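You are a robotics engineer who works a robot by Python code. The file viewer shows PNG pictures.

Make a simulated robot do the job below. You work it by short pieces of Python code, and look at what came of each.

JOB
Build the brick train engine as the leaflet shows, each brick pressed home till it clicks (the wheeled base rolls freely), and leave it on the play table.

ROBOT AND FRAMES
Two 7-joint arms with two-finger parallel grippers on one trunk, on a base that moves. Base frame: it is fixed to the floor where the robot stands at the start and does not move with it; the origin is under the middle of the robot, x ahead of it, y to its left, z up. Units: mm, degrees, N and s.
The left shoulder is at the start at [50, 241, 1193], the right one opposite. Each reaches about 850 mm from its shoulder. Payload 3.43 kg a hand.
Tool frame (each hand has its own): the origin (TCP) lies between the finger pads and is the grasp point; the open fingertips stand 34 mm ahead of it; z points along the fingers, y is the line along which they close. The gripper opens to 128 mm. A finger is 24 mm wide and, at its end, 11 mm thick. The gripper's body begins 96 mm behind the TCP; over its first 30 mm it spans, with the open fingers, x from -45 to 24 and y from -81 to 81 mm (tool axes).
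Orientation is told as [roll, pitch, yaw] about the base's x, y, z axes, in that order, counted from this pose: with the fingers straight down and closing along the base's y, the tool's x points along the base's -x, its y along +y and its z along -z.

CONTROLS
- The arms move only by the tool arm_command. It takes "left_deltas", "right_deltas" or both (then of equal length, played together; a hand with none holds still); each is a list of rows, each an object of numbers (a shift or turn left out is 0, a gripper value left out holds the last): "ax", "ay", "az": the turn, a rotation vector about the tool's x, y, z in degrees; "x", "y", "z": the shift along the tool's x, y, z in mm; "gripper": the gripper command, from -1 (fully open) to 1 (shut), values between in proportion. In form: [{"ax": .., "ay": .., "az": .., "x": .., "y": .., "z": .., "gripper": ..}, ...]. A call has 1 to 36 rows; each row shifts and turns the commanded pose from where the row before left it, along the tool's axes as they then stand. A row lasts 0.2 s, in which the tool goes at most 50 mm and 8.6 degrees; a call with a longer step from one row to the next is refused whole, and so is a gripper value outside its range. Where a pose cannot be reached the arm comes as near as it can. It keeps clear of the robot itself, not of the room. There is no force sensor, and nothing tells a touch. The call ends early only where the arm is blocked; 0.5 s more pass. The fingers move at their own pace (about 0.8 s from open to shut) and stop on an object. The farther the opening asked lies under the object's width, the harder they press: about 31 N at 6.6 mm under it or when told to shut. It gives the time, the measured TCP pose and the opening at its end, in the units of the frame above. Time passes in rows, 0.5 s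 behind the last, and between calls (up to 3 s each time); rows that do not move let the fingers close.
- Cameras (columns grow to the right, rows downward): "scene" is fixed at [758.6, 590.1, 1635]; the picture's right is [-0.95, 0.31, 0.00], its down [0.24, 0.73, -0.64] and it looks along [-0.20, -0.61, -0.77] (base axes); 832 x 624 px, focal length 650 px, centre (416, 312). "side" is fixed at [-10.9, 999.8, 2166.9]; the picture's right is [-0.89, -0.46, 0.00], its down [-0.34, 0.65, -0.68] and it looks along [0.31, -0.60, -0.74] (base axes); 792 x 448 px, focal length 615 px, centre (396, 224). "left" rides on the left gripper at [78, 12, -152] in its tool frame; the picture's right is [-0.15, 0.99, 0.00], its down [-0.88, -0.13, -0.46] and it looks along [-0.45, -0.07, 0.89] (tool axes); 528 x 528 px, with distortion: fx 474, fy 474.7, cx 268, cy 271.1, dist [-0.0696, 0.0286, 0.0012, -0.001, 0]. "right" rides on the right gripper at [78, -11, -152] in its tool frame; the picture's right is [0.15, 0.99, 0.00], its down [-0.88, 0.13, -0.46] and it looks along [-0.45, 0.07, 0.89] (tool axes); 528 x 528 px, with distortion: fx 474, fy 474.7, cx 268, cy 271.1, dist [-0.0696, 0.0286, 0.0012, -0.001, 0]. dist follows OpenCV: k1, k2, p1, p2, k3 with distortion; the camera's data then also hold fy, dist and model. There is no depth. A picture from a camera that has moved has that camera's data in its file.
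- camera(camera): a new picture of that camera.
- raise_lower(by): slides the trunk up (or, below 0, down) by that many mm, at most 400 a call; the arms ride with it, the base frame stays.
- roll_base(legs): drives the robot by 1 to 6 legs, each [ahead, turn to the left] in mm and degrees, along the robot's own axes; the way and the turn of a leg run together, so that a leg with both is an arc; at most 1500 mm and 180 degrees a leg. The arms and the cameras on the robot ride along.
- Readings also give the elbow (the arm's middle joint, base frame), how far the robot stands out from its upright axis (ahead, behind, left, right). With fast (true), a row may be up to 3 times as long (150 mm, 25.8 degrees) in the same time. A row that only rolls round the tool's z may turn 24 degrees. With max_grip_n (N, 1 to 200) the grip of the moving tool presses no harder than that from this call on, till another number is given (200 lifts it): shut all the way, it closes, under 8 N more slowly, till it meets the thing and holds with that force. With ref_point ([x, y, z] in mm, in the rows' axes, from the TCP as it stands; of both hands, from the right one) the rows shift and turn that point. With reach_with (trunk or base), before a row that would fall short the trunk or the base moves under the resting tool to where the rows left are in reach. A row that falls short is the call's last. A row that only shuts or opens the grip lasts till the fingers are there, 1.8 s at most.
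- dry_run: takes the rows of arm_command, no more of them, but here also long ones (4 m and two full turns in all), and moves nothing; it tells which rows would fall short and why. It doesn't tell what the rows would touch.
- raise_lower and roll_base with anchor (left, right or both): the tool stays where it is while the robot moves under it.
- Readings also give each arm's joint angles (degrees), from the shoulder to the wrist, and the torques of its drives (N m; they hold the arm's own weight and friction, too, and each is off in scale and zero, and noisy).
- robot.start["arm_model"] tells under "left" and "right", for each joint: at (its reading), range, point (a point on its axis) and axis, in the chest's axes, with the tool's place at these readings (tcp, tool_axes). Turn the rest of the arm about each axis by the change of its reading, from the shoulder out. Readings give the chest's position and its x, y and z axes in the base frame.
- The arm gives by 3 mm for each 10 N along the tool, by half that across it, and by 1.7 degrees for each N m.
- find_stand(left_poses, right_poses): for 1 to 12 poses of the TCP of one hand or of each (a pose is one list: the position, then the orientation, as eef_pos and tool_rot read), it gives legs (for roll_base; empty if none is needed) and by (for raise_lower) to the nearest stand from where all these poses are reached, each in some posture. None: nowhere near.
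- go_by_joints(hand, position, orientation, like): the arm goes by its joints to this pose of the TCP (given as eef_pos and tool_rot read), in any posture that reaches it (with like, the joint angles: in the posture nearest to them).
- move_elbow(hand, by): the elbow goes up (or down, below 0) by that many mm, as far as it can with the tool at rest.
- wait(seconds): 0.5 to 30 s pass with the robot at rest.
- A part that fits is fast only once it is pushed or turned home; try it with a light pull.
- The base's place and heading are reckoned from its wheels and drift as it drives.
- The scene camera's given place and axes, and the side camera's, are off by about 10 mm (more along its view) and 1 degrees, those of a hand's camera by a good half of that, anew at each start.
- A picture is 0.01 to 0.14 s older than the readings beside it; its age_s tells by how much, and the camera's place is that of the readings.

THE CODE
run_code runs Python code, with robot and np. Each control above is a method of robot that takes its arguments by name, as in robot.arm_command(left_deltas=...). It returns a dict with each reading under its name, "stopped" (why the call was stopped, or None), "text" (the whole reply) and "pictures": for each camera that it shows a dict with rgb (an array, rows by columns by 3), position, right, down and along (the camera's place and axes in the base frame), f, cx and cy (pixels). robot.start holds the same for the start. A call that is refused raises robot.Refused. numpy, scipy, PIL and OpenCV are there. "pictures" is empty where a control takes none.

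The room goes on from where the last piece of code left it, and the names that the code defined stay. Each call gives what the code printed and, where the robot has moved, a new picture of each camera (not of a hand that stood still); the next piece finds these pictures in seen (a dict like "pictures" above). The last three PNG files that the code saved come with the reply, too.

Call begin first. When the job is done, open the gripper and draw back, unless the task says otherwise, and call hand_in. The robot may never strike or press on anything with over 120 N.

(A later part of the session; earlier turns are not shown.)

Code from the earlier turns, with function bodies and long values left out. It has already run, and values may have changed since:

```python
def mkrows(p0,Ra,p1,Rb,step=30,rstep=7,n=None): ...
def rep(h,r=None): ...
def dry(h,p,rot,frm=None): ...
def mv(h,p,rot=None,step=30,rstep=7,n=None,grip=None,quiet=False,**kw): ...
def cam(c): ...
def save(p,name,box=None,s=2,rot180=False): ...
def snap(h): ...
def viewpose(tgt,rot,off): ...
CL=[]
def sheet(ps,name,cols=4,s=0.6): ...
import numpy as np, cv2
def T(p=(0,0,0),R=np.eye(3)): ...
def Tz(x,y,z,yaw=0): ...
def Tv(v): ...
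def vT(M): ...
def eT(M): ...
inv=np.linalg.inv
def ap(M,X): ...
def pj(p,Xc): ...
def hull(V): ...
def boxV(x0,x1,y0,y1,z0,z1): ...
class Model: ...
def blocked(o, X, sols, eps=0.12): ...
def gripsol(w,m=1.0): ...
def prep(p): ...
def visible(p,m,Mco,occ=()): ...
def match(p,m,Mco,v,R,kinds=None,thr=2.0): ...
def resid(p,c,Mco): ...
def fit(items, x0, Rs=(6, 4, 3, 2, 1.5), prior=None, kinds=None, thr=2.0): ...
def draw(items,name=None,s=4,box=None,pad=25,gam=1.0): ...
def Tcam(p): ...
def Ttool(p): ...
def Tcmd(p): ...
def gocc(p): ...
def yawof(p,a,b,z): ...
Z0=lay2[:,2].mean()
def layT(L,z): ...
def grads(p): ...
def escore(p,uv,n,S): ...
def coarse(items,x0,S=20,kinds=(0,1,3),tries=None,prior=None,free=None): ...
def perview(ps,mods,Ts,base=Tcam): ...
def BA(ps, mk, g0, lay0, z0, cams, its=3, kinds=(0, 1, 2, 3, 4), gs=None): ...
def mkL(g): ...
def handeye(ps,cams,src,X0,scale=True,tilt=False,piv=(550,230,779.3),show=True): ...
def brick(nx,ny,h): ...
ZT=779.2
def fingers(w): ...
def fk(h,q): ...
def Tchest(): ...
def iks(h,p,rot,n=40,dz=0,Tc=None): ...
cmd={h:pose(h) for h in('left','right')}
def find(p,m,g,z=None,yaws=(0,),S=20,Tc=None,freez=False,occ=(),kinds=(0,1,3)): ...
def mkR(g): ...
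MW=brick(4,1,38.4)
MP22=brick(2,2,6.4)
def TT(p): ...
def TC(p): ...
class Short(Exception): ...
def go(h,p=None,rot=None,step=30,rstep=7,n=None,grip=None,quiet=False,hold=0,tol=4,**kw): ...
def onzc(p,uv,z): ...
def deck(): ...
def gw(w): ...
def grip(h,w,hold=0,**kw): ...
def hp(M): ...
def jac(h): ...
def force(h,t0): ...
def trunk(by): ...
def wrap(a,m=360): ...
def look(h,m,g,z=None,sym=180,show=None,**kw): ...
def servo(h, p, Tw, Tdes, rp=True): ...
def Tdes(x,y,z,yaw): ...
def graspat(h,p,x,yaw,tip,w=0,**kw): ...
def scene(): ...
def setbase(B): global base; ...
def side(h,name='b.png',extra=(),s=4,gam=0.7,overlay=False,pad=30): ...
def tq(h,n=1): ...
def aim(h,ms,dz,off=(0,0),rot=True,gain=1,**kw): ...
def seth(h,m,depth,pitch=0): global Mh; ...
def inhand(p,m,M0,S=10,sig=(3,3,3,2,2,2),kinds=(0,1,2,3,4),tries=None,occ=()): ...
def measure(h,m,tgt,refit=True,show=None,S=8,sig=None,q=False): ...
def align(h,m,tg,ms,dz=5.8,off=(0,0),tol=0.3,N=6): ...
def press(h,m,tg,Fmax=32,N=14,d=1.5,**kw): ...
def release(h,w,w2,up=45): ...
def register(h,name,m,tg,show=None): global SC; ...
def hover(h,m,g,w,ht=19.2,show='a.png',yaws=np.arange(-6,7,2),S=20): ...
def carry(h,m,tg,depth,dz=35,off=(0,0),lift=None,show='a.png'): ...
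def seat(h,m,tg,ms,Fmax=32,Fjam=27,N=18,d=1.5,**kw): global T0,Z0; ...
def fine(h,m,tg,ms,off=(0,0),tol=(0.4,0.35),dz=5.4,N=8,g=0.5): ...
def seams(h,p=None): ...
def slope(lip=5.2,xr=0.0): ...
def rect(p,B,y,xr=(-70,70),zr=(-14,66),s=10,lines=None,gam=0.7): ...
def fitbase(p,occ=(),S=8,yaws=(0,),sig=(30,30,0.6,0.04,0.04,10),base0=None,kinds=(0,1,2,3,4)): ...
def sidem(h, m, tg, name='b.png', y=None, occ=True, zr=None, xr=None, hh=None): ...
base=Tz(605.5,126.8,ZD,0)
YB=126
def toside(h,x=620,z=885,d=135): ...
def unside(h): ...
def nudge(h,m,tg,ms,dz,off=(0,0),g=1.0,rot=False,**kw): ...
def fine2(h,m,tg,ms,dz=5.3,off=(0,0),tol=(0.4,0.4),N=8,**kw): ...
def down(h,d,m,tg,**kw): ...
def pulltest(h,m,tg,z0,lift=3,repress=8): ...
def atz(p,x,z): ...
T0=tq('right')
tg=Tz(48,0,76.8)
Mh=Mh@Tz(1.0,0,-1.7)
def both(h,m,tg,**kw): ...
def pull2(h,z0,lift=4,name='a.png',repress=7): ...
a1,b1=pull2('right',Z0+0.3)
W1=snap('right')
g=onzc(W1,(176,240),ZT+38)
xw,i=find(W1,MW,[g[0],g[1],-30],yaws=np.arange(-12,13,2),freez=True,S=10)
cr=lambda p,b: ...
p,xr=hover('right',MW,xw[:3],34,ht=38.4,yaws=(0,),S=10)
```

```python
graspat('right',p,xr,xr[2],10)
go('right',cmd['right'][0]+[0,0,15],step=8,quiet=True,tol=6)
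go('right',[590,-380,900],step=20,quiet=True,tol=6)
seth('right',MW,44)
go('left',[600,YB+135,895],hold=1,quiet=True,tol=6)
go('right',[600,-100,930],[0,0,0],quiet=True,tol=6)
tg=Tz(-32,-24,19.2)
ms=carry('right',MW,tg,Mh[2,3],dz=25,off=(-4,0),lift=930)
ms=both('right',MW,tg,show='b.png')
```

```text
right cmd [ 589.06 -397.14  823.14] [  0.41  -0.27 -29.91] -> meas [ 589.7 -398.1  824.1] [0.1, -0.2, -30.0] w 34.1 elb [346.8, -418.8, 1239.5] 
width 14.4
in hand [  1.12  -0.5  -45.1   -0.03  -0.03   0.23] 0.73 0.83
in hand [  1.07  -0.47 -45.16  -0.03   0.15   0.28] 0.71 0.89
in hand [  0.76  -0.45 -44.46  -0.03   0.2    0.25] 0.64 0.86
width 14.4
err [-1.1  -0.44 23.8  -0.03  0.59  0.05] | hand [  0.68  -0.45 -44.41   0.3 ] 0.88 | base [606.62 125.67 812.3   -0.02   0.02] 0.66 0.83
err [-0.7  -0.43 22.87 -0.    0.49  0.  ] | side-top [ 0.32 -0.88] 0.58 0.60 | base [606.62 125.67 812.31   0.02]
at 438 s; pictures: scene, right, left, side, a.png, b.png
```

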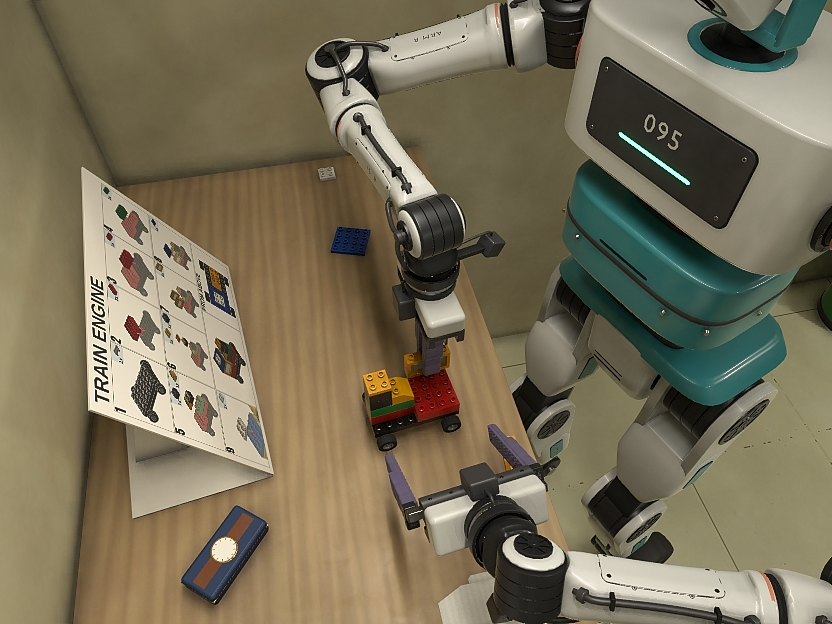

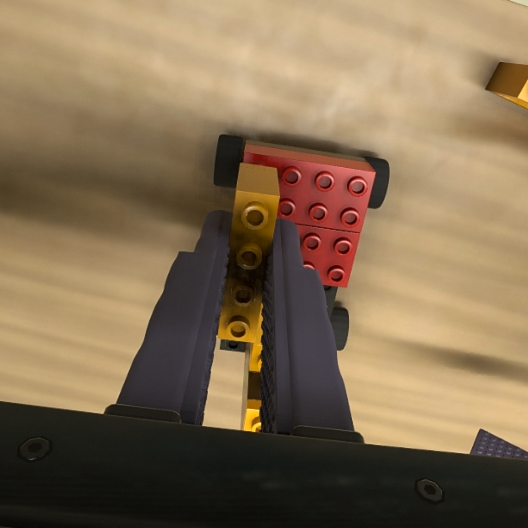

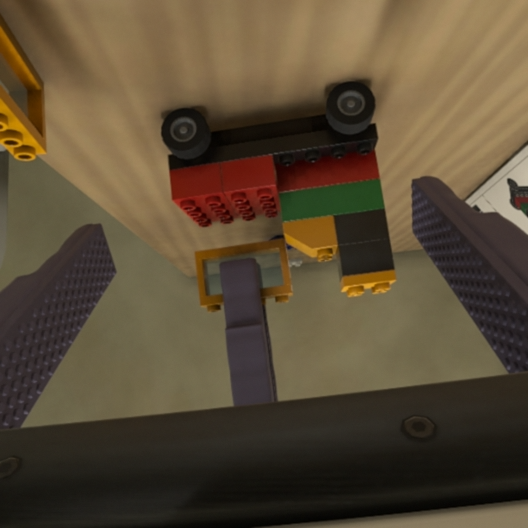

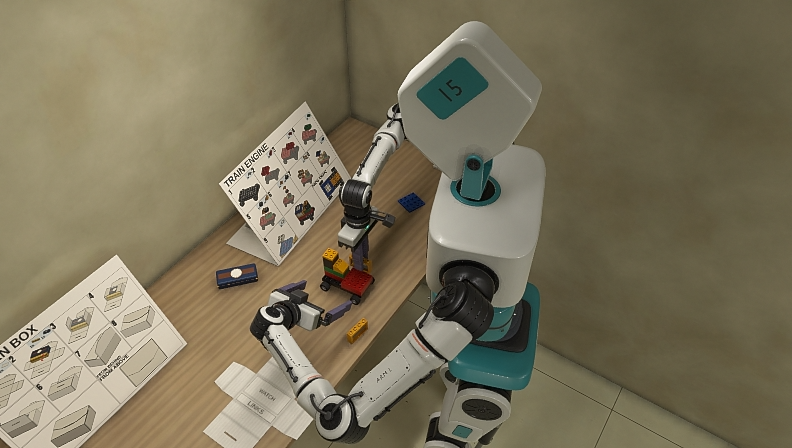

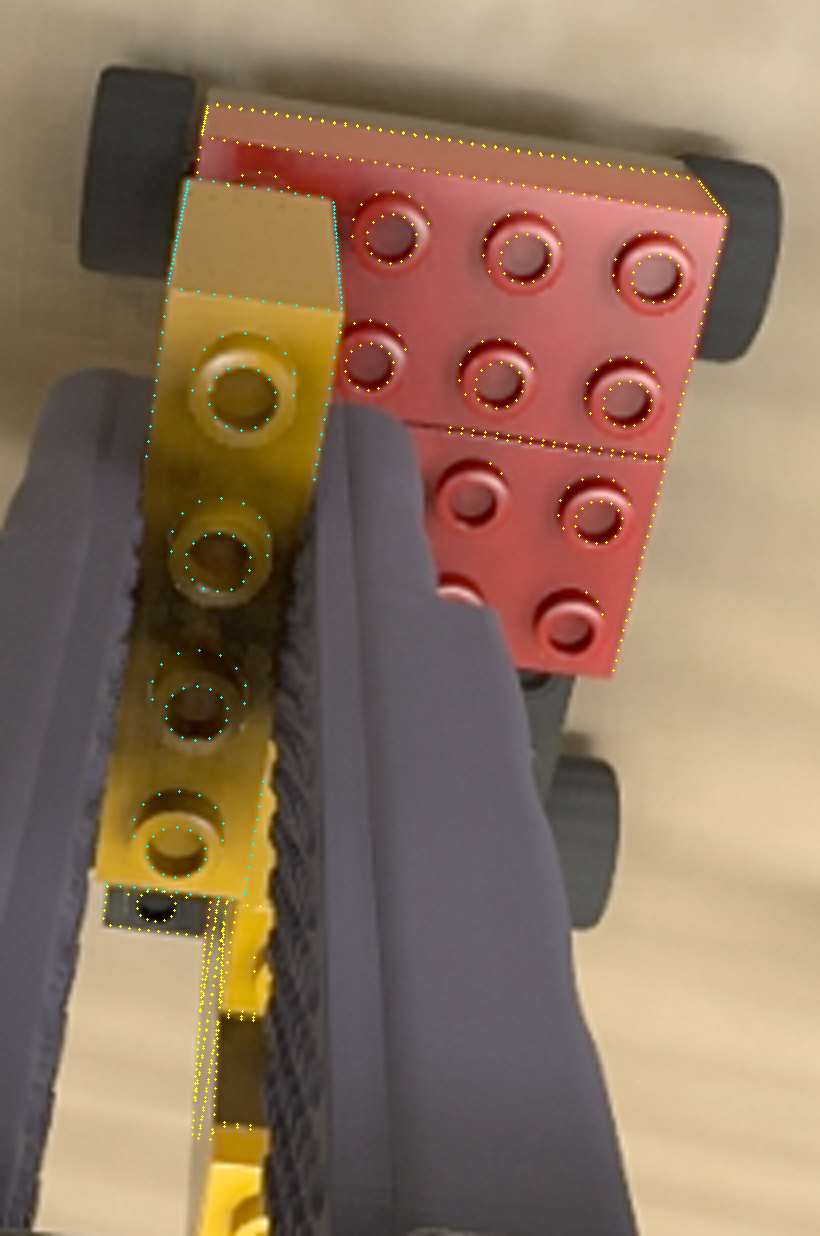

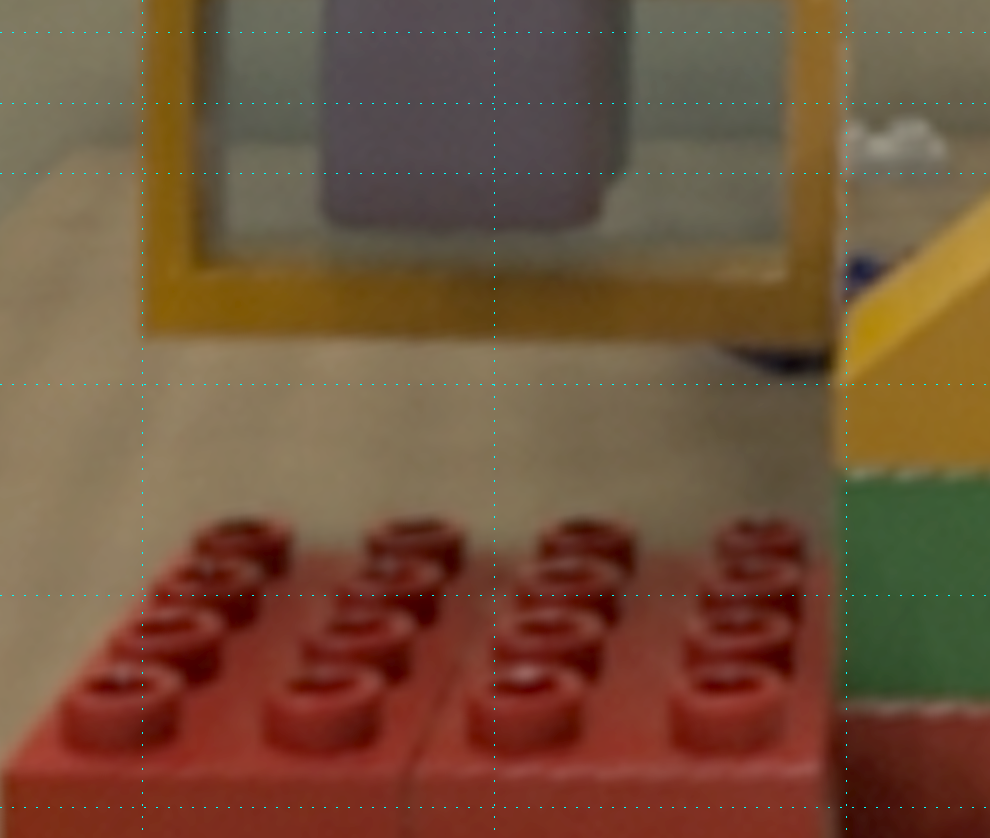

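```python
ms=nudge('right',MW,tg,ms,12,off=(-1.2,-0.4),rot=True)
ms=nudge('right',MW,tg,ms,6.5,off=(-0.2,0),g=0.8,rot=True)
ms=fine2('right',MW,tg,ms,dz=5.3,off=(-0.1,0),tol=(0.4,0.35))
ms=seat('right',MW,tg,ms,Fmax=24,Fjam=17,N=14,show='b.png')
```

```text
err [-0.99 -0.78 12.15 -0.13  0.13  0.02] | side-top [ 0.33 -1.21] 0.56 0.66 | base [606.36 125.12 811.66  -0.  ]
err [-0.61  0.19  7.9  -0.06  0.11  0.07] | side-top [ 0.31 -1.1 ] 0.58 0.69 | base [606.69 125.16 812.67  -0.05]
err [ 0.58  0.22  7.4  -0.09  0.05  0.03] | side-top [ 0.26 -0.89] 0.58 0.62 | base [606.55 124.2  811.81  -0.03]
err [-0.13  0.51  6.14 -0.14  0.06  0.01] | side-top [ 0.24 -1.04] 0.58 0.68 | base [606.52 125.61 811.96   0.04]
err [-0.26  0.46  6.02 -0.14  0.08  0.03] | side-top [ 0.33 -1.18] 0.56 0.68 | base [606.54 125.66 811.87   0.02]
err [-0.32 -0.49  5.16 -0.12  0.07 -0.01] | side-top [ 0.36 -0.93] 0.58 0.68 | base [606.77 124.72 811.07   0.08]
err [-0.6  -0.58  5.05 -0.13  0.08  0.01] | side-top [ 0.25 -0.97] 0.57 0.68 | base [606.75 124.79 811.11   0.06]
err [ 0.46  0.1   5.94 -0.13  0.09  0.04] | side-top [ 0.28 -1.21] 0.58 0.70 | base [606.34 125.9  812.12   0.  ]
err [ 0.53 -0.77  5.1  -0.08  0.08  0.03] | side-top [ 0.38 -1.17] 0.57 0.68 | base [606.92 124.9  811.66   0.02]
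err [-0.24  0.15  4.91 -0.12  0.08  0.04] | side-top [ 0.23 -1.21] 0.57 0.72 | base [606.01 125.69 812.36  -0.02]
cmd z 880.2 F [-0.63 -1.2   1.54] err [-0.17 -0.11  3.93 -0.08  0.08 -0.  ] | side-top [ 0.18 -1.14] 0.57 0.68 | base [606.53 125.7  811.77   0.  ]
cmd z 878.7 F [-0.24 -0.95  3.14] err [-0.02  0.33  3.34 -0.09 -0.    0.01] | side-top [ 0.37 -0.85] 0.57 0.65 | base [606.57 125.1  812.16   0.02]
cmd z 877.2 F [-0.93 -1.09  5.57] err [ 0.06  0.36  3.26 -0.16 -0.04 -0.  ] | side-top [ 0.45 -0.71] 0.57 0.63 | base [605.87 124.82 812.17   0.08]
cmd z 875.7 F [-0.28 -2.37  9.36] err [ 0.11  0.38  2.94 -0.15 -0.22 -0.01] | side-top [ 0.5  -0.58] 0.56 0.65 | base [606.6  125.36 812.58   0.14]
cmd z 874.2 F [-0.19 -3.29  9.19] err [-0.11  0.39  0.84 -0.22 -0.23 -0.01] | side-top [ 0.3  -0.91] 0.58 0.64 | base [606.23 125.68 812.6    0.2 ]
cmd z 872.7 F [ 0.24 -3.24 10.39] err [-0.12  0.37 -0.02 -0.22 -0.13  0.01] | side-top [ 0.29 -0.99] 0.56 0.67 | base [605.48 125.63 812.65   0.12]
cmd z 871.2 F [-0.07 -2.1  11.82] err [-0.05  0.36 -0.05 -0.2  -0.13  0.01] | side-top [ 0.37 -1.03] 0.59 0.63 | base [605.77 125.63 812.64   0.13]
cmd z 869.7 F [-0.33 -4.58 17.62] err [-0.15  0.36  0.02 -0.2  -0.13  0.  ] | side-top [ 0.27 -0.98] 0.57 0.62 | base [605.44 125.69 812.63   0.13]
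cmd z 868.2 F [-0.17 -3.29 18.95] err [-0.05  0.38 -0.1  -0.1  -0.14  0.01] | side-top [ 0.35 -0.99] 0.57 0.62 | base [607.27 126.46 812.11   0.05]
cmd z 866.7 F [-0.24 -5.74 25.  ] err [-0.01  0.39  0.08 -0.09 -0.15 -0.  ] | side-top [ 0.39 -0.79] 0.56 0.58 | base [607.22 126.45 812.13   0.05]
at 449 s; pictures: scene, right, side, b.png
```

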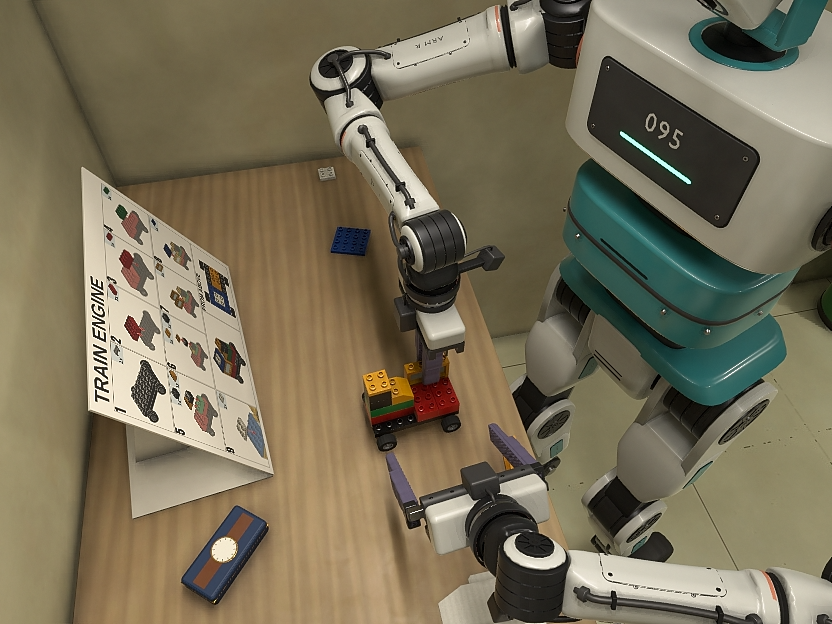

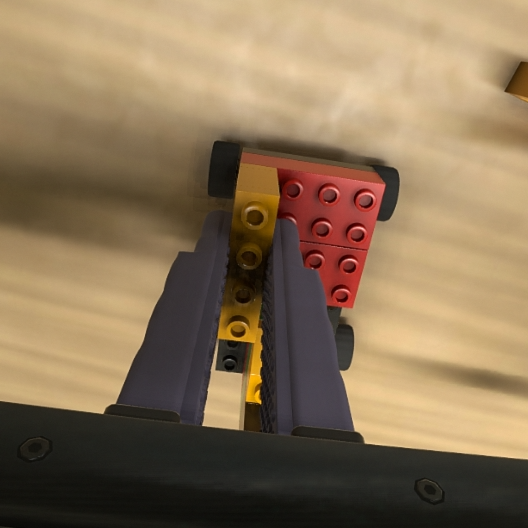

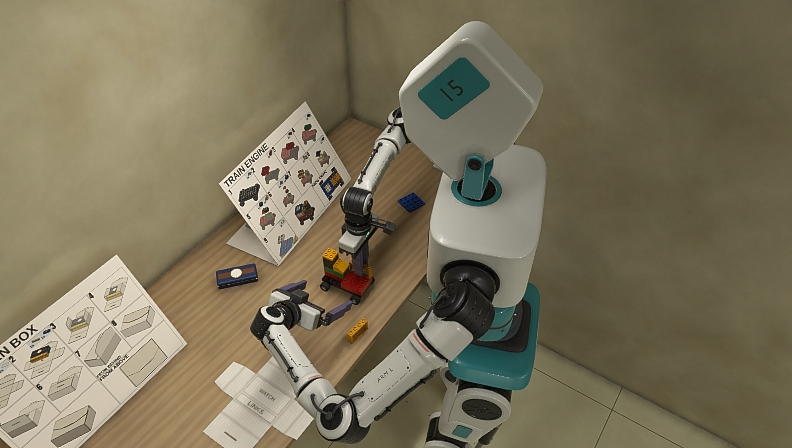

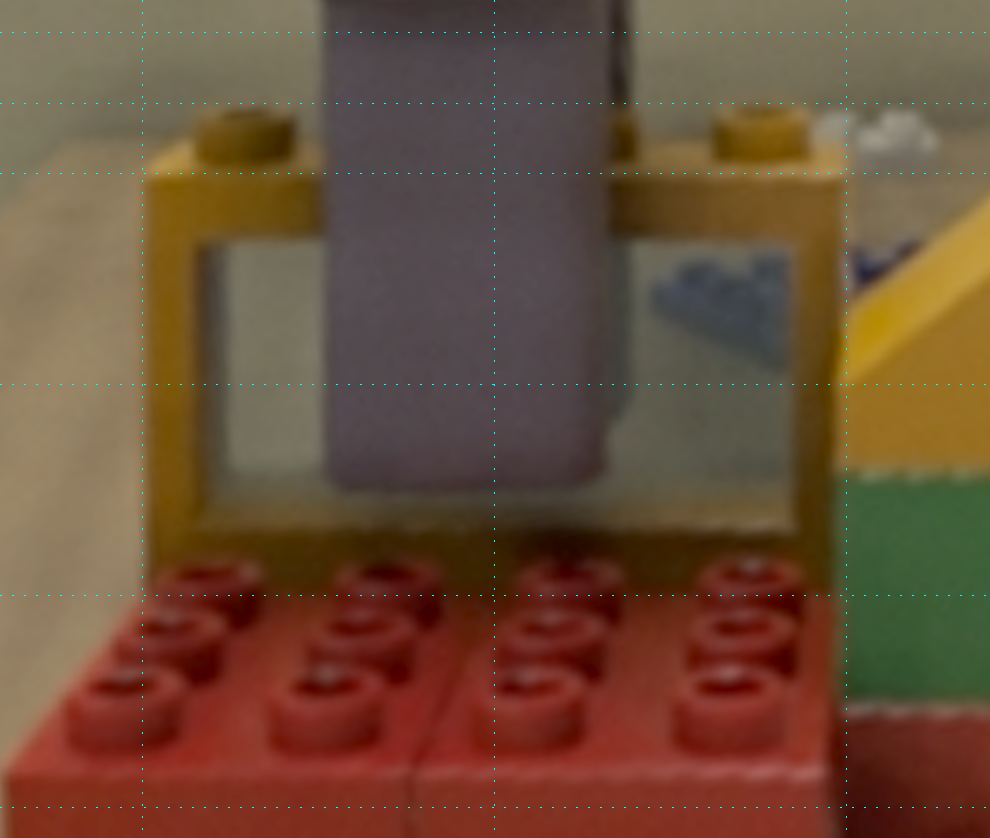

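```python
a1,b1=pull2('right',Z0+0.3,lift=3.5,name='b.png')
release('right',16,28,up=55)
register('right','win1',MW,tg)
go('right',[580,-20,950],[0,-5,10],quiet=True,tol=6)
toside('right',x=600,z=900)
unside('left')
go('left',[530,270,930],[0,0,30],quiet=True)
p,xr=hover('left',MW,[498,253,77.6],34,ht=38.4,yaws=(-2,0,2),S=14)
```

```text
F [-0.44 -0.39  0.77] [-0.4   0.75 -3.38]
again [-0.33 -4.06 15.26]
21.5 28.3
base [605.04 125.   811.84  -0.11  -0.02  -0.34] 0.66 0.73 | last part off by [-0.45 -0.37  1.5  -0.76 -0.03  0.08] 0.85
seen [498.09 251.95  77.5  779.23] score 0.76 inl 0.94
seen [498.85 252.3   77.61 778.93] score 0.74 inl 0.86
at 470 s; pictures: scene, right, left, side, b.png, a.png
```

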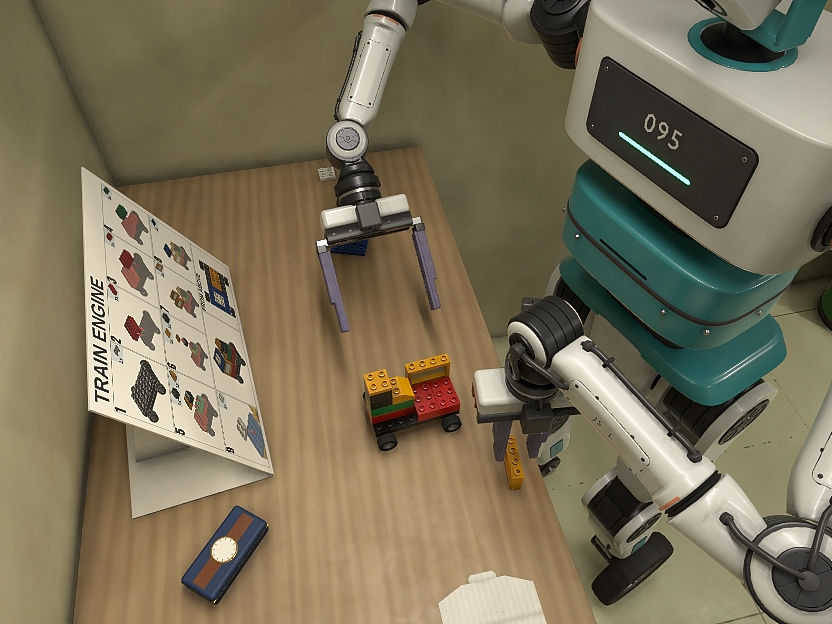

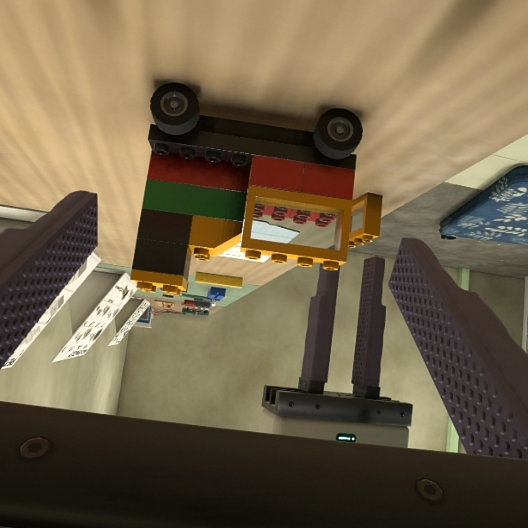

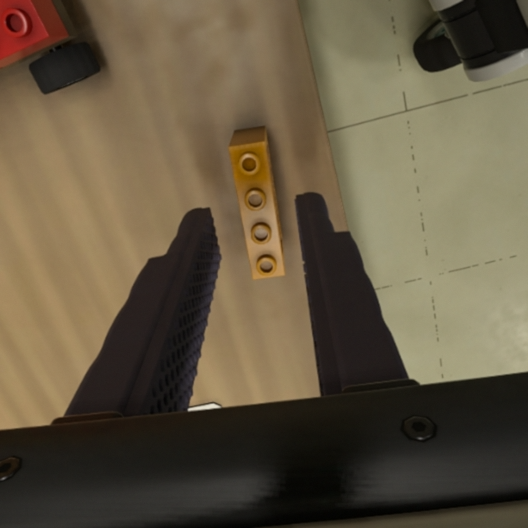

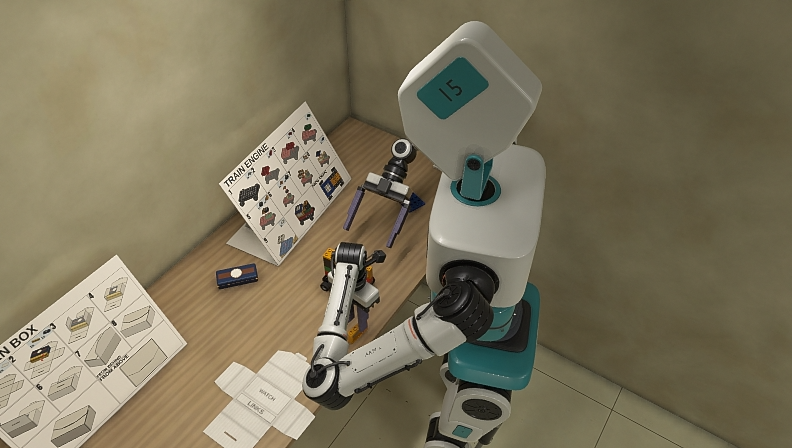

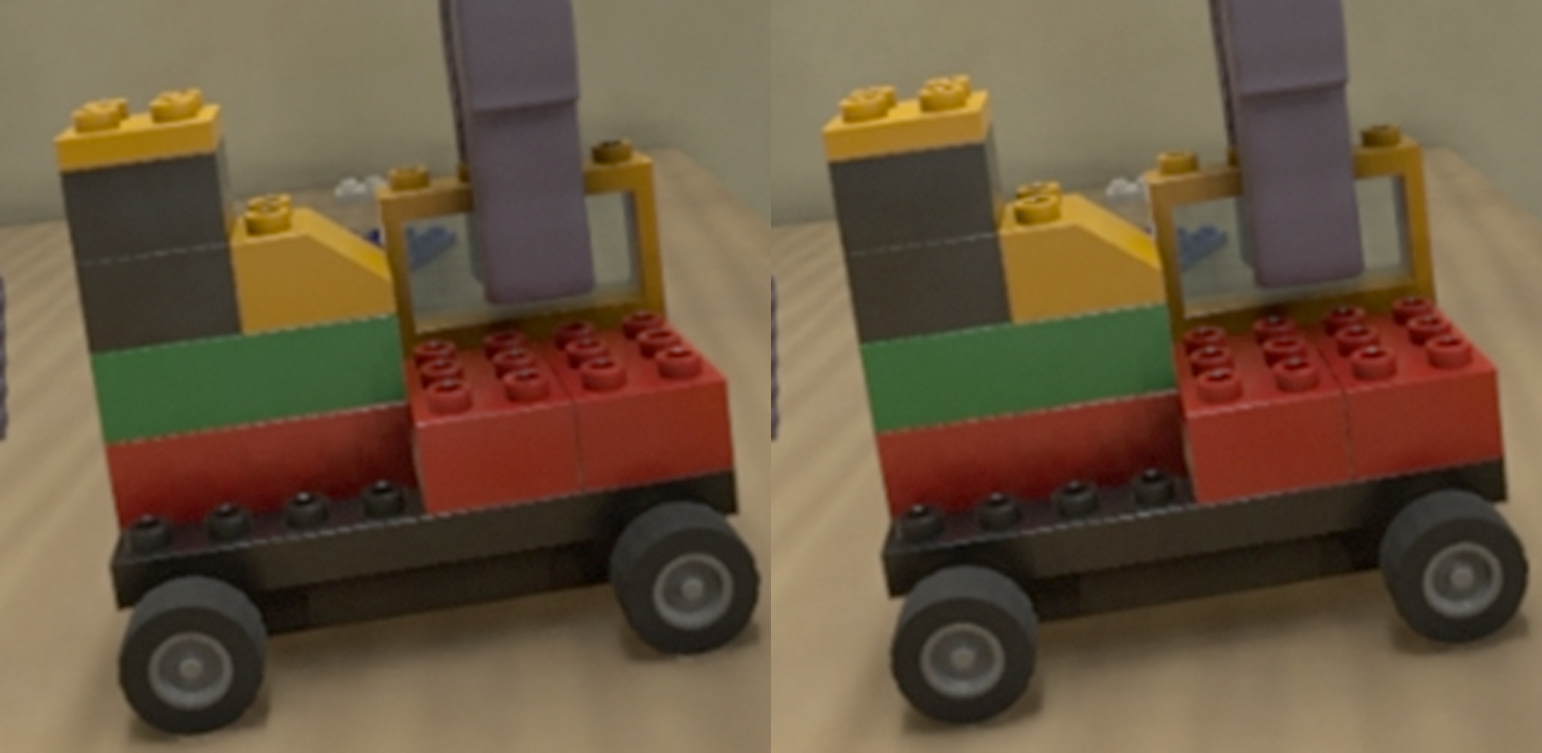

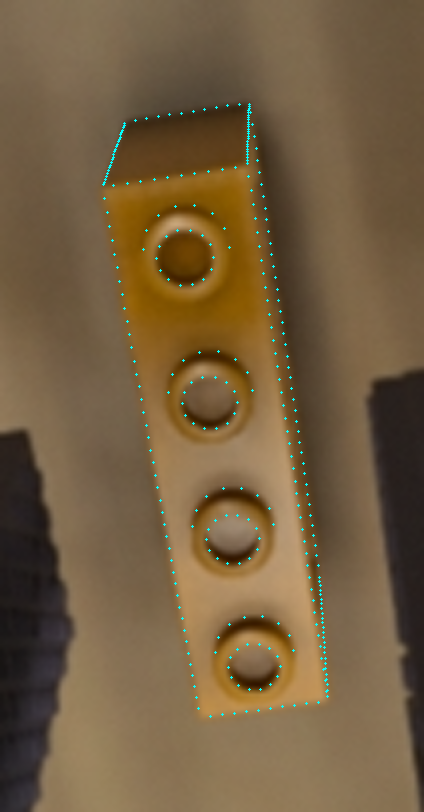

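```python
graspat('left',p,xr,xr[2],11)
go('left',cmd['left'][0]+[0,0,15],step=8,quiet=True,tol=6)
go('left',[505,250,930],step=20,quiet=True,tol=6)
go('left',[540,220,935],[0,0,0],quiet=True,tol=6)
tg=Tz(-32,24,19.2)
ms=carry('left',MW,tg,45,dz=25,off=(-2.5,0),lift=935)
ms=both('left',MW,tg,show='b.png')
```

```text
left cmd [497.73 250.38 825.22] [-0.15 -0.1  77.45] -> meas [498.2 250.6 824.1] [-0.1, -0.3, 77.6] w 33.6 elb [379.3, 525.5, 1049.1] 
width 14.5
in hand [  1.14  -0.17 -46.85   0.     0.16   0.11] 0.65 0.85
in hand [  0.69  -0.1  -45.85   0.     0.12   0.17] 0.64 0.78
width 14.5
err [-2.44  0.32 23.62  0.1   0.1   0.33] | hand [  0.63  -0.08 -45.78   0.19] 0.79 | base [605.62 124.91 811.27  -0.01  -0.39] 0.69 0.84
err [-1.97  0.31 23.33  0.1   0.03  0.3 ] | side-top [ 0.41 -0.27] 0.56 0.71 | base [605.63 124.9  811.23  -0.38]
at 481 s; pictures: scene, left, side, a.png, b.png
```

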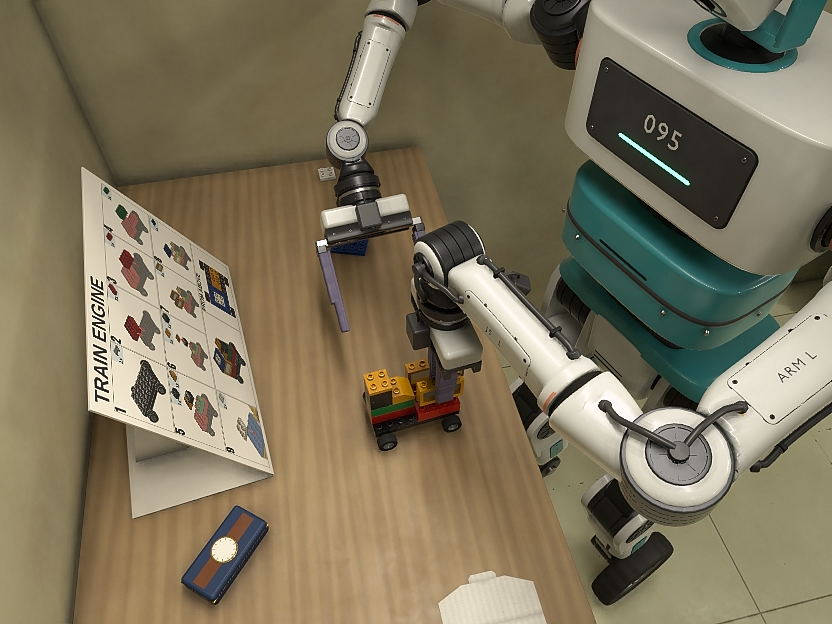

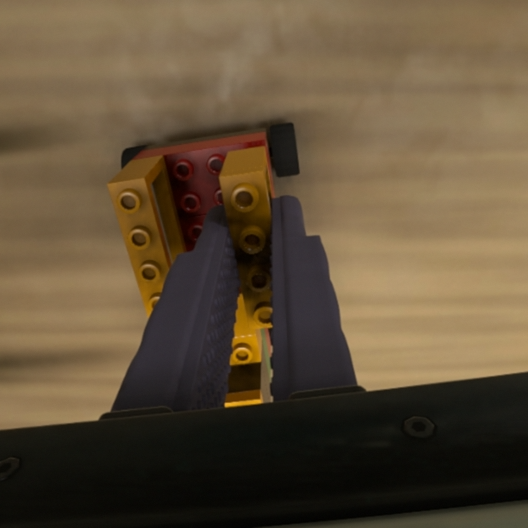

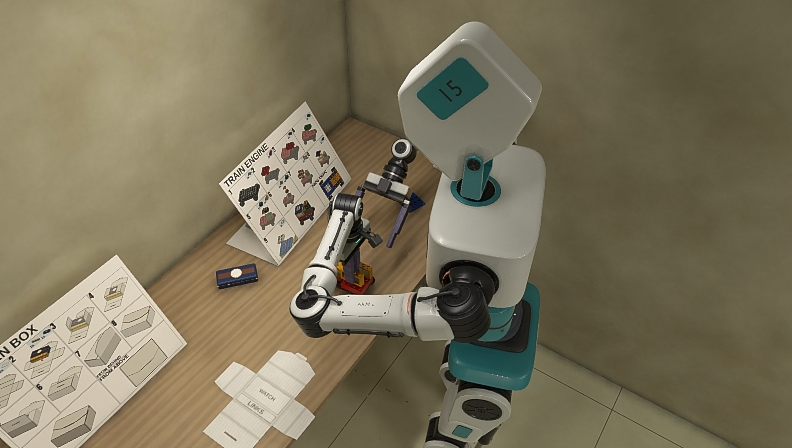

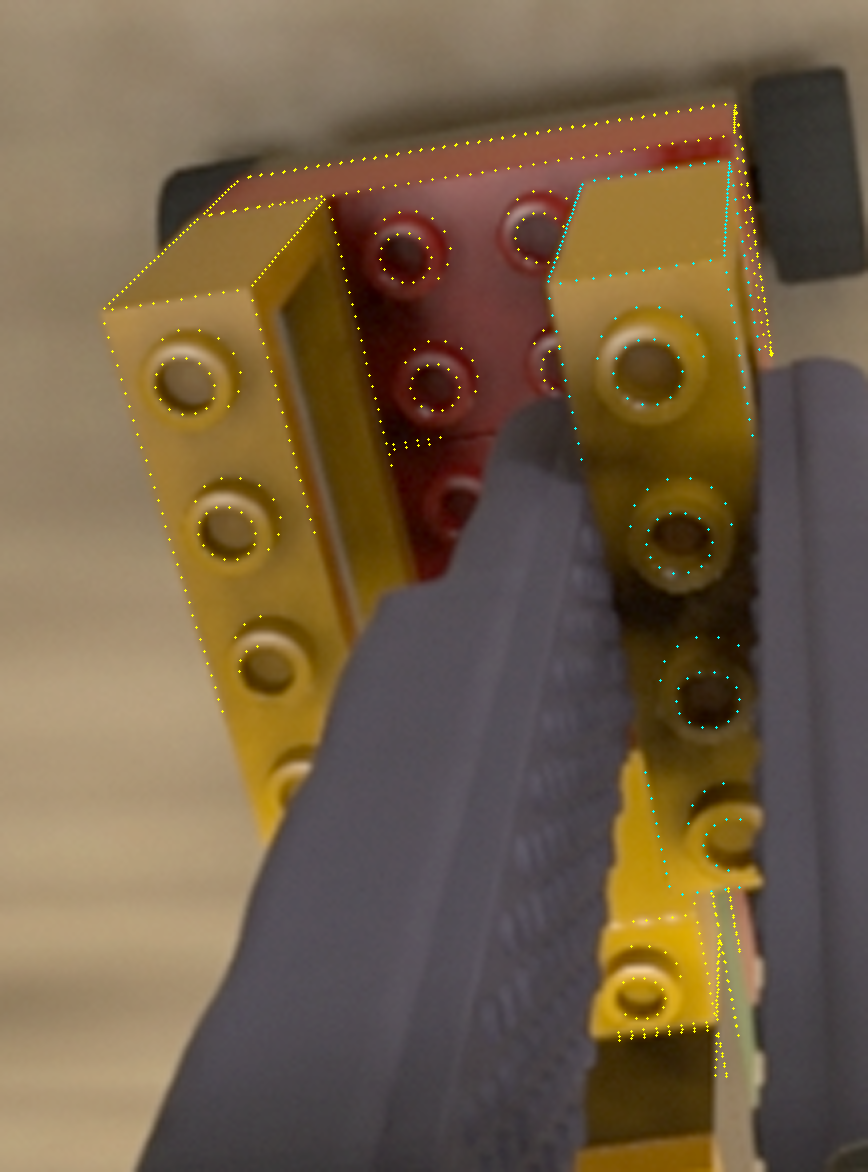

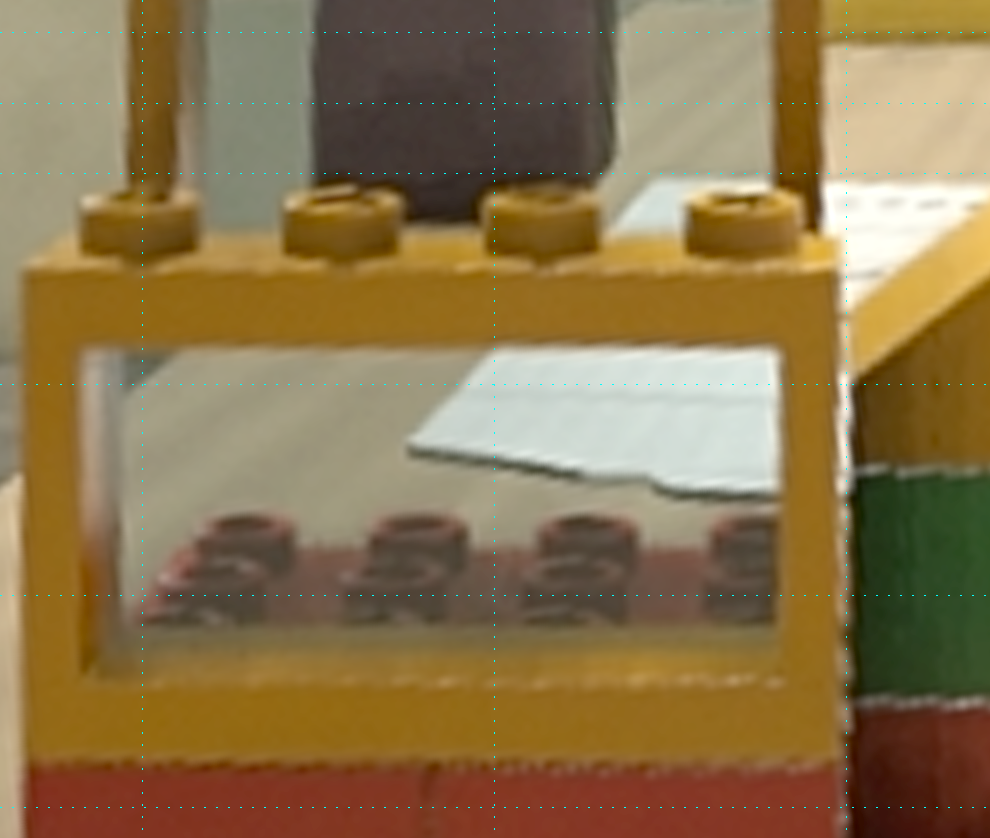

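```python
Mh=Mh@Tz(0.3,0,-0.3)
ms=nudge('left',MW,tg,ms,12,off=(-1.2,0.4),rot=True)
ms=nudge('left',MW,tg,ms,6.5,off=(-0.2,0),g=0.8,rot=True)
ms=fine2('left',MW,tg,ms,dz=5.3,off=(-0.1,0),tol=(0.4,0.35))
ms=seat('left',MW,tg,ms,Fmax=24,Fjam=17,N=14,show='b.png')
```

```text
err [-2.27  0.4  12.45  0.1   0.13  0.31] | side-top [ 0.05 -0.16] 0.56 0.65 | base [606.06 126.51 811.75  -0.41]
err [-0.27  0.42  7.35  0.05  0.07 -0.26] | side-top [-0.01 -0.16] 0.56 0.63 | base [605.63 125.31 810.7   -0.35]
err [ 0.53  0.61  6.07  0.02  0.08 -0.19] | side-top [ 0.45 -0.04] 0.60 0.64 | base [605.43 125.77 810.62  -0.41]
err [ 0.37  0.54  6.    0.02  0.09 -0.2 ] | side-top [ 0.39 -0.04] 0.59 0.59 | base [605.51 125.73 810.54  -0.4 ]
err [-0.36 -0.43  4.93  0.07  0.12 -0.19] | side-top [-0.12  0.08] 0.55 0.66 | base [605.52 125.34 810.34  -0.43]
err [-0.47 -0.52  5.02  0.06  0.12 -0.18] | side-top [-0.12  0.14] 0.56 0.72 | base [605.52 125.42 810.41  -0.44]
err [-0.11  0.47  6.13  0.03  0.06 -0.2 ] | side-top [ 0.07 -0.03] 0.55 0.55 | base [605.88 125.72 811.52  -0.41]
err [ 0.36  0.54  5.96  0.04  0.06 -0.19] | side-top [ 0.41 -0.14] 0.59 0.58 | base [605.87 125.75 811.58  -0.41]
err [-0.26 -0.38  4.91  0.08  0.11 -0.18] | side-top [-0.02 -0.04] 0.56 0.63 | base [605.73 125.53 811.73  -0.41]
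err [ 0.36  0.52  4.74  0.04  0.13 -0.21] | side-top [ 0.41 -0.08] 0.59 0.58 | base [605.12 125.52 811.48  -0.37]
cmd z 880.8 F [-0.49  1.57  5.27] err [ 0.24  0.45  4.44  0.03  0.04 -0.22] | side-top [ 0.19 -0.09] 0.54 0.58 | base [605.27 125.48 811.43  -0.35]
cmd z 879.3 F [0.3  1.61 3.82] err [ 0.13  0.45  4.47  0.04 -0.09 -0.2 ] | side-top [ 0.09 -0.05] 0.54 0.54 | base [606.55 125.94 811.02  -0.4 ]
cmd z 877.8 F [0.45 1.24 6.9 ] err [ 0.04  0.44  4.44  0.03 -0.09 -0.18] | side-top [-0.01 -0.05] 0.54 0.57 | base [606.74 125.52 811.16  -0.41]
cmd z 876.3 F [-0.14  1.5  10.56] err [ 0.03  0.45  4.48 -0.04 -0.1  -0.21] | side-top [-0.01 -0.04] 0.53 0.55 | base [606.37 125.44 811.13  -0.39]
cmd z 874.8 F [ 0.15  2.22 11.86] err [ 0.25  0.43  4.4  -0.03 -0.06 -0.21] | side-top [ 0.2  -0.09] 0.57 0.64 | base [606.49 125.16 810.94  -0.39]
cmd z 873.3 F [-0.54  3.56 16.5 ] err [ 0.26  0.41  4.45  0.06 -0.06 -0.2 ] | side-top [ 0.21 -0.01] 0.59 0.65 | base [606.4  125.12 810.97  -0.4 ]
cmd z 871.8 F [-1.03  5.02 21.85] err [ 0.25  0.44  4.46 -0.03 -0.08 -0.22] | side-top [ 0.21 -0.12] 0.58 0.68 | base [607.07 125.63 810.56  -0.32]
at 490 s; pictures: scene, left, side, b.png
```

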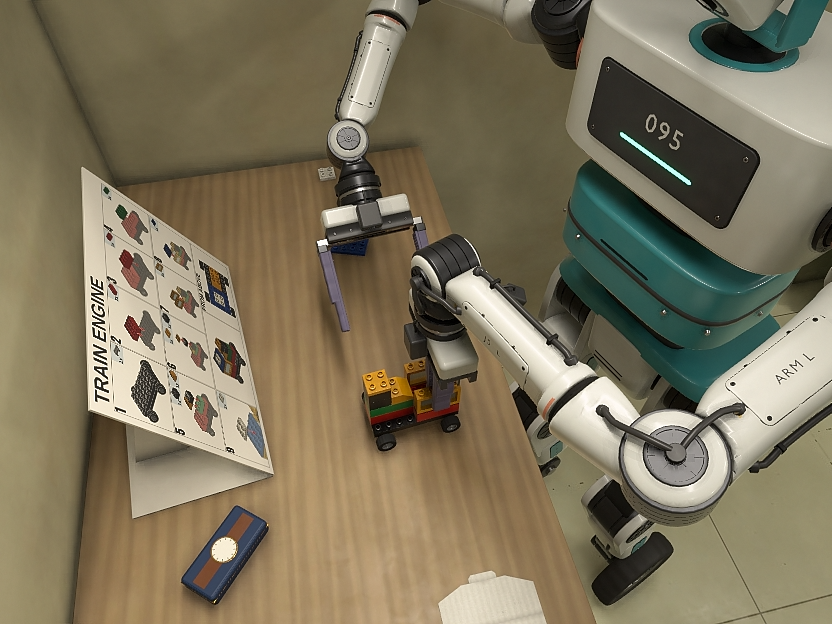

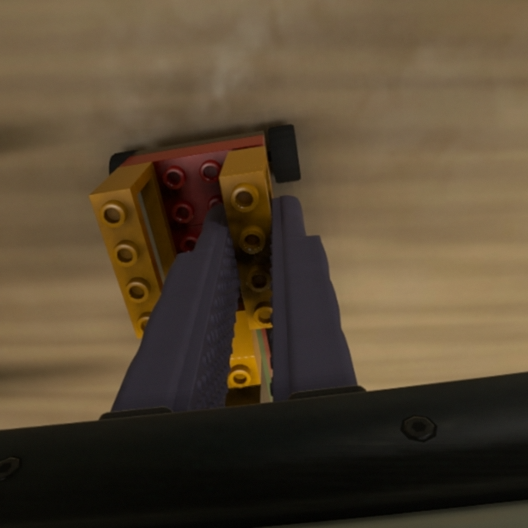

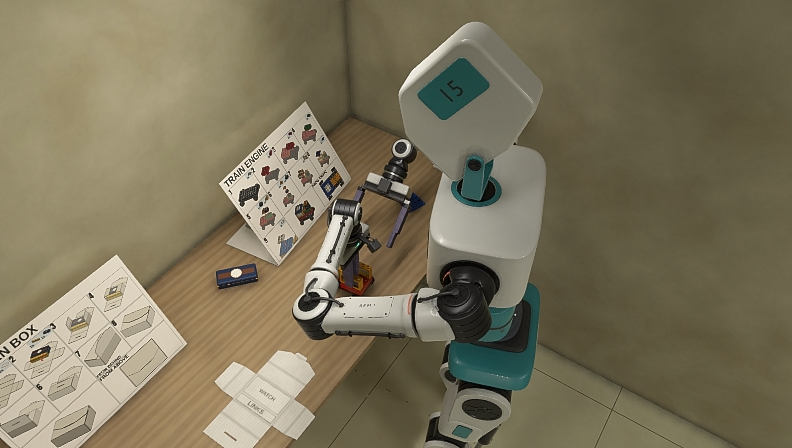

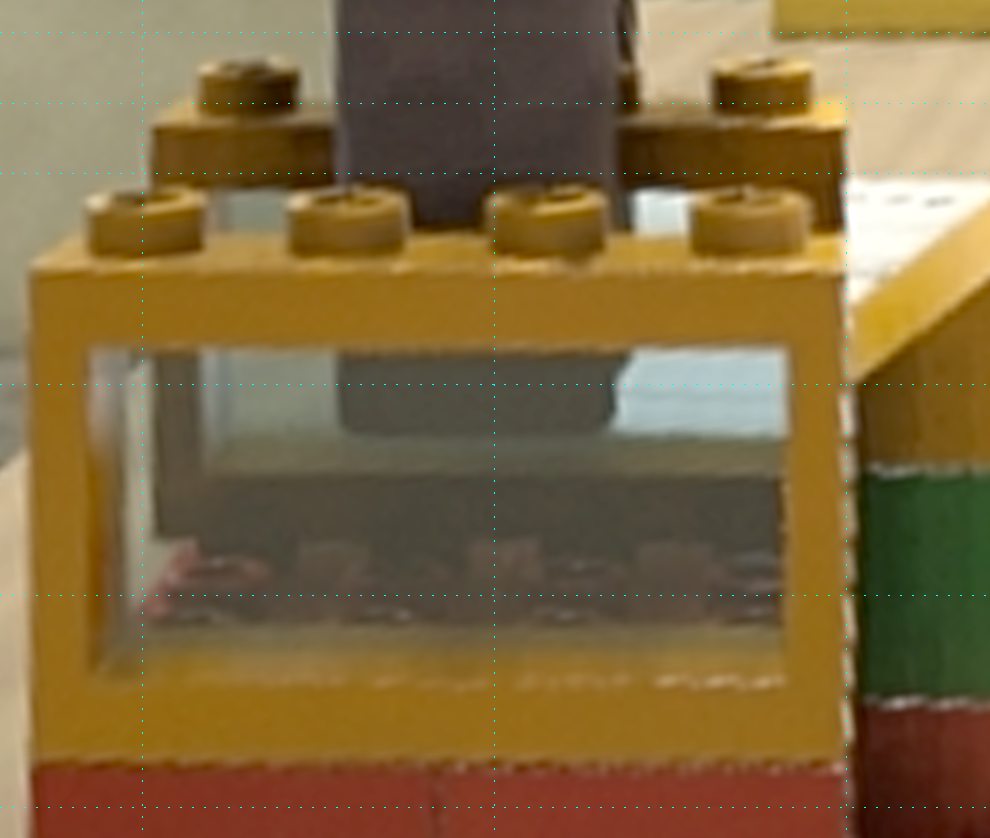

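```python
go('left',[cmd['left'][0][0],cmd['left'][0][1],Z0+6.5],step=3,hold=1,quiet=True,tol=9)
ms=both('left',MW,tg)
ms=fine2('left',MW,tg,ms,dz=5.0,off=(-0.15,-0.25),tol=(0.35,0.25),N=8)
e=eT(ms['E'])
if abs(e[1]+0.2)<0.35: ms=seat('left',MW,tg,ms,Fmax=24,Fjam=15,N=14,show='b.png')
```

```text
err [ 0.22  0.44  6.69  0.01  0.11 -0.25] | side-top [ 0.23 -0.12] 0.54 0.60 | base [604.7  125.99 810.66  -0.37]
err [-0.14 -0.44  6.02  0.01  0.1  -0.22] | side-top [0.08 0.06] 0.55 0.52 | base [605.09 125.16 810.9   -0.36]
err [ 0.63 -0.62  4.99  0.11  0.13 -0.17] | side-top [ 0.24 -0.01] 0.57 0.70 | base [605.5  125.28 810.93  -0.37]
err [-0.77 -0.57  5.08  0.05  0.14 -0.22] | side-top [-0.1   0.19] 0.56 0.66 | base [605.35 126.06 811.66  -0.39]
err [-0.66 -0.39  4.9   0.05  0.16 -0.21] | side-top [-0.05 -0.02] 0.55 0.63 | base [605.39 126.02 811.5   -0.39]
err [-0.61 -0.38  4.97  0.06  0.15 -0.21] | side-top [-0.03  0.04] 0.55 0.66 | base [605.37 126.01 811.5   -0.38]
err [ 0.57  0.18  4.93  0.02  0.17 -0.3 ] | side-top [ 0.15 -0.41] 0.58 0.69 | base [605.09 124.84 811.59  -0.29]
err [ 0.33  0.95  4.72  0.06  0.17 -0.23] | side-top [-0.01  0.01] 0.54 0.66 | base [604.69 125.73 811.04  -0.37]
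err [ 0.52  0.18  4.72  0.1   0.1  -0.29] | side-top [ 0.48 -0.51] 0.59 0.66 | base [605.55 125.16 811.42  -0.32]
at 496 s; pictures: scene, side
```

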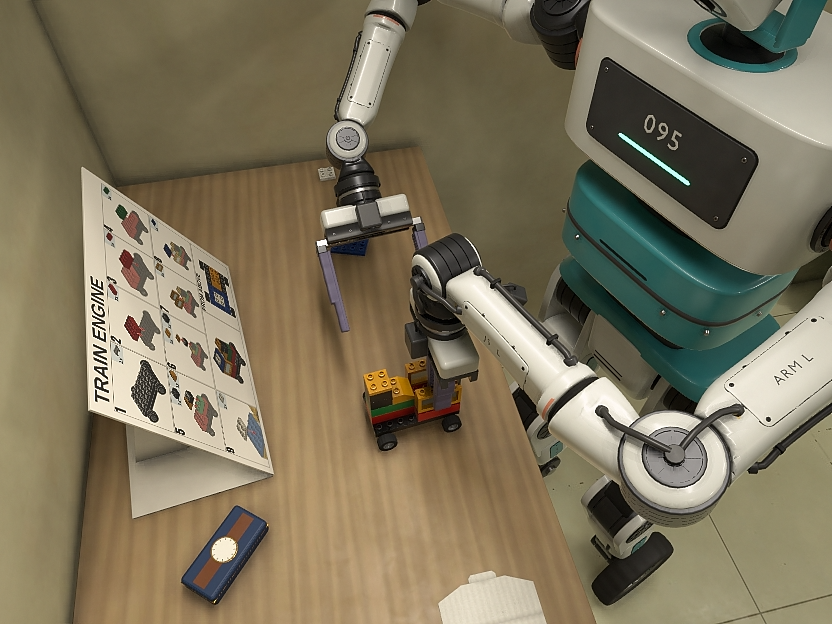

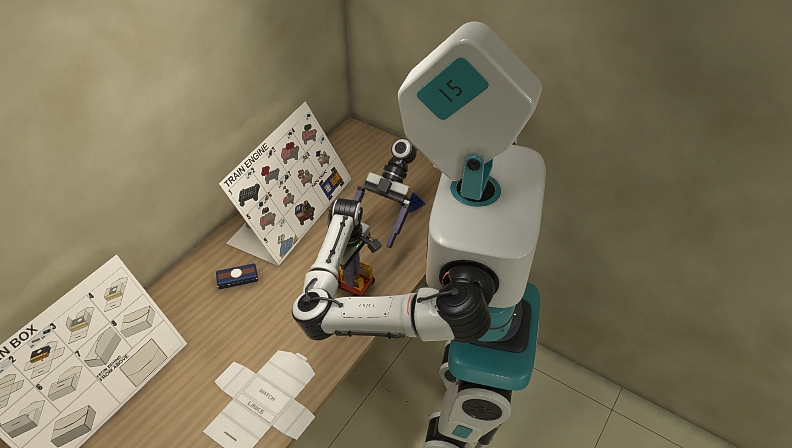

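```python
def land(h,m,tg,ms,c=(0,0),tol=(0.42,0.33),dz=5.3,N=14,g=0.35):
    for k in range(N):
        e=eT(ms['E'])
        if abs(e[0]-c[0])<tol[0] and abs(e[1]-c[1])<tol[1] and e[2]<dz+0.8: return ms,True
        ms=nudge(h,m,tg,ms,dz,c,g=g)
    e=eT(ms['E']);return ms,abs(e[0]-c[0])<tol[0] and abs(e[1]-c[1])<tol[1]
ms,ok=land('left',MW,tg,ms,c=(-0.1,-0.25));print(ok)
if ok: ms=seat('left',MW,tg,ms,Fmax=24,Fjam=15,N=14,show='b.png')
```

```text
err [-0.86 -0.46  4.72  0.07  0.13 -0.24] | side-top [ 0.11 -0.01] 0.56 0.64 | base [604.61 125.93 812.17  -0.42]
err [-0.65 -0.41  4.86  0.06  0.13 -0.21] | side-top [ 0.02 -0.03] 0.56 0.64 | base [604.46 125.86 812.12  -0.45]
err [-0.62 -0.46  5.96 -0.03  0.1  -0.23] | side-top [-0.  0.] 0.56 0.61 | base [605.97 125.42 811.63  -0.33]
err [-0.59 -0.37  5.93 -0.02  0.09 -0.26] | side-top [ 0.   -0.05] 0.56 0.60 | base [605.96 125.46 811.56  -0.31]
err [-0.66 -0.39  5.89 -0.02  0.1  -0.24] | side-top [-0.01 -0.01] 0.56 0.60 | base [606.   125.47 811.58  -0.33]
err [-0.67 -0.41  5.9  -0.02  0.1  -0.22] | side-top [ 0.01 -0.01] 0.56 0.58 | base [606.01 125.47 811.57  -0.35]
err [ 0.61 -0.54  4.51  0.06  0.13 -0.19] | side-top [ 0.24 -0.19] 0.60 0.69 | base [605.25 125.26 810.83  -0.48]
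err [ 0.59 -0.74  4.63  0.06  0.12 -0.22] | side-top [ 0.42 -0.17] 0.60 0.63 | base [605.29 125.27 810.8   -0.45]
err [ 0.6  -0.8   5.73  0.02  0.1  -0.24] | side-top [ 0.46 -0.18] 0.59 0.63 | base [605.31 125.42 810.91  -0.38]
err [-0.58  0.37  5.96  0.13  0.12 -0.26] | side-top [-0.09 -0.01] 0.55 0.62 | base [605.88 125.2  811.25  -0.36]
err [ 0.53  0.36  5.6  -0.    0.18 -0.27] | side-top [ 0.3  -0.42] 0.58 0.68 | base [605.13 125.41 811.28  -0.33]
err [ 0.39  0.15  4.77  0.02  0.14 -0.3 ] | side-top [ 0.05 -0.34] 0.54 0.67 | base [605.11 124.8  810.79  -0.34]
err [-0.82  0.14  5.64  0.    0.14 -0.3 ] | side-top [ 0.01 -0.2 ] 0.55 0.62 | base [605.41 125.21 810.76  -0.37]
err [ 0.34  0.09  5.72  0.1   0.15 -0.26] | side-top [ 0.05 -0.19] 0.55 0.66 | base [605.35 125.78 810.86  -0.39]
False
at 504 s; pictures: scene, side
```

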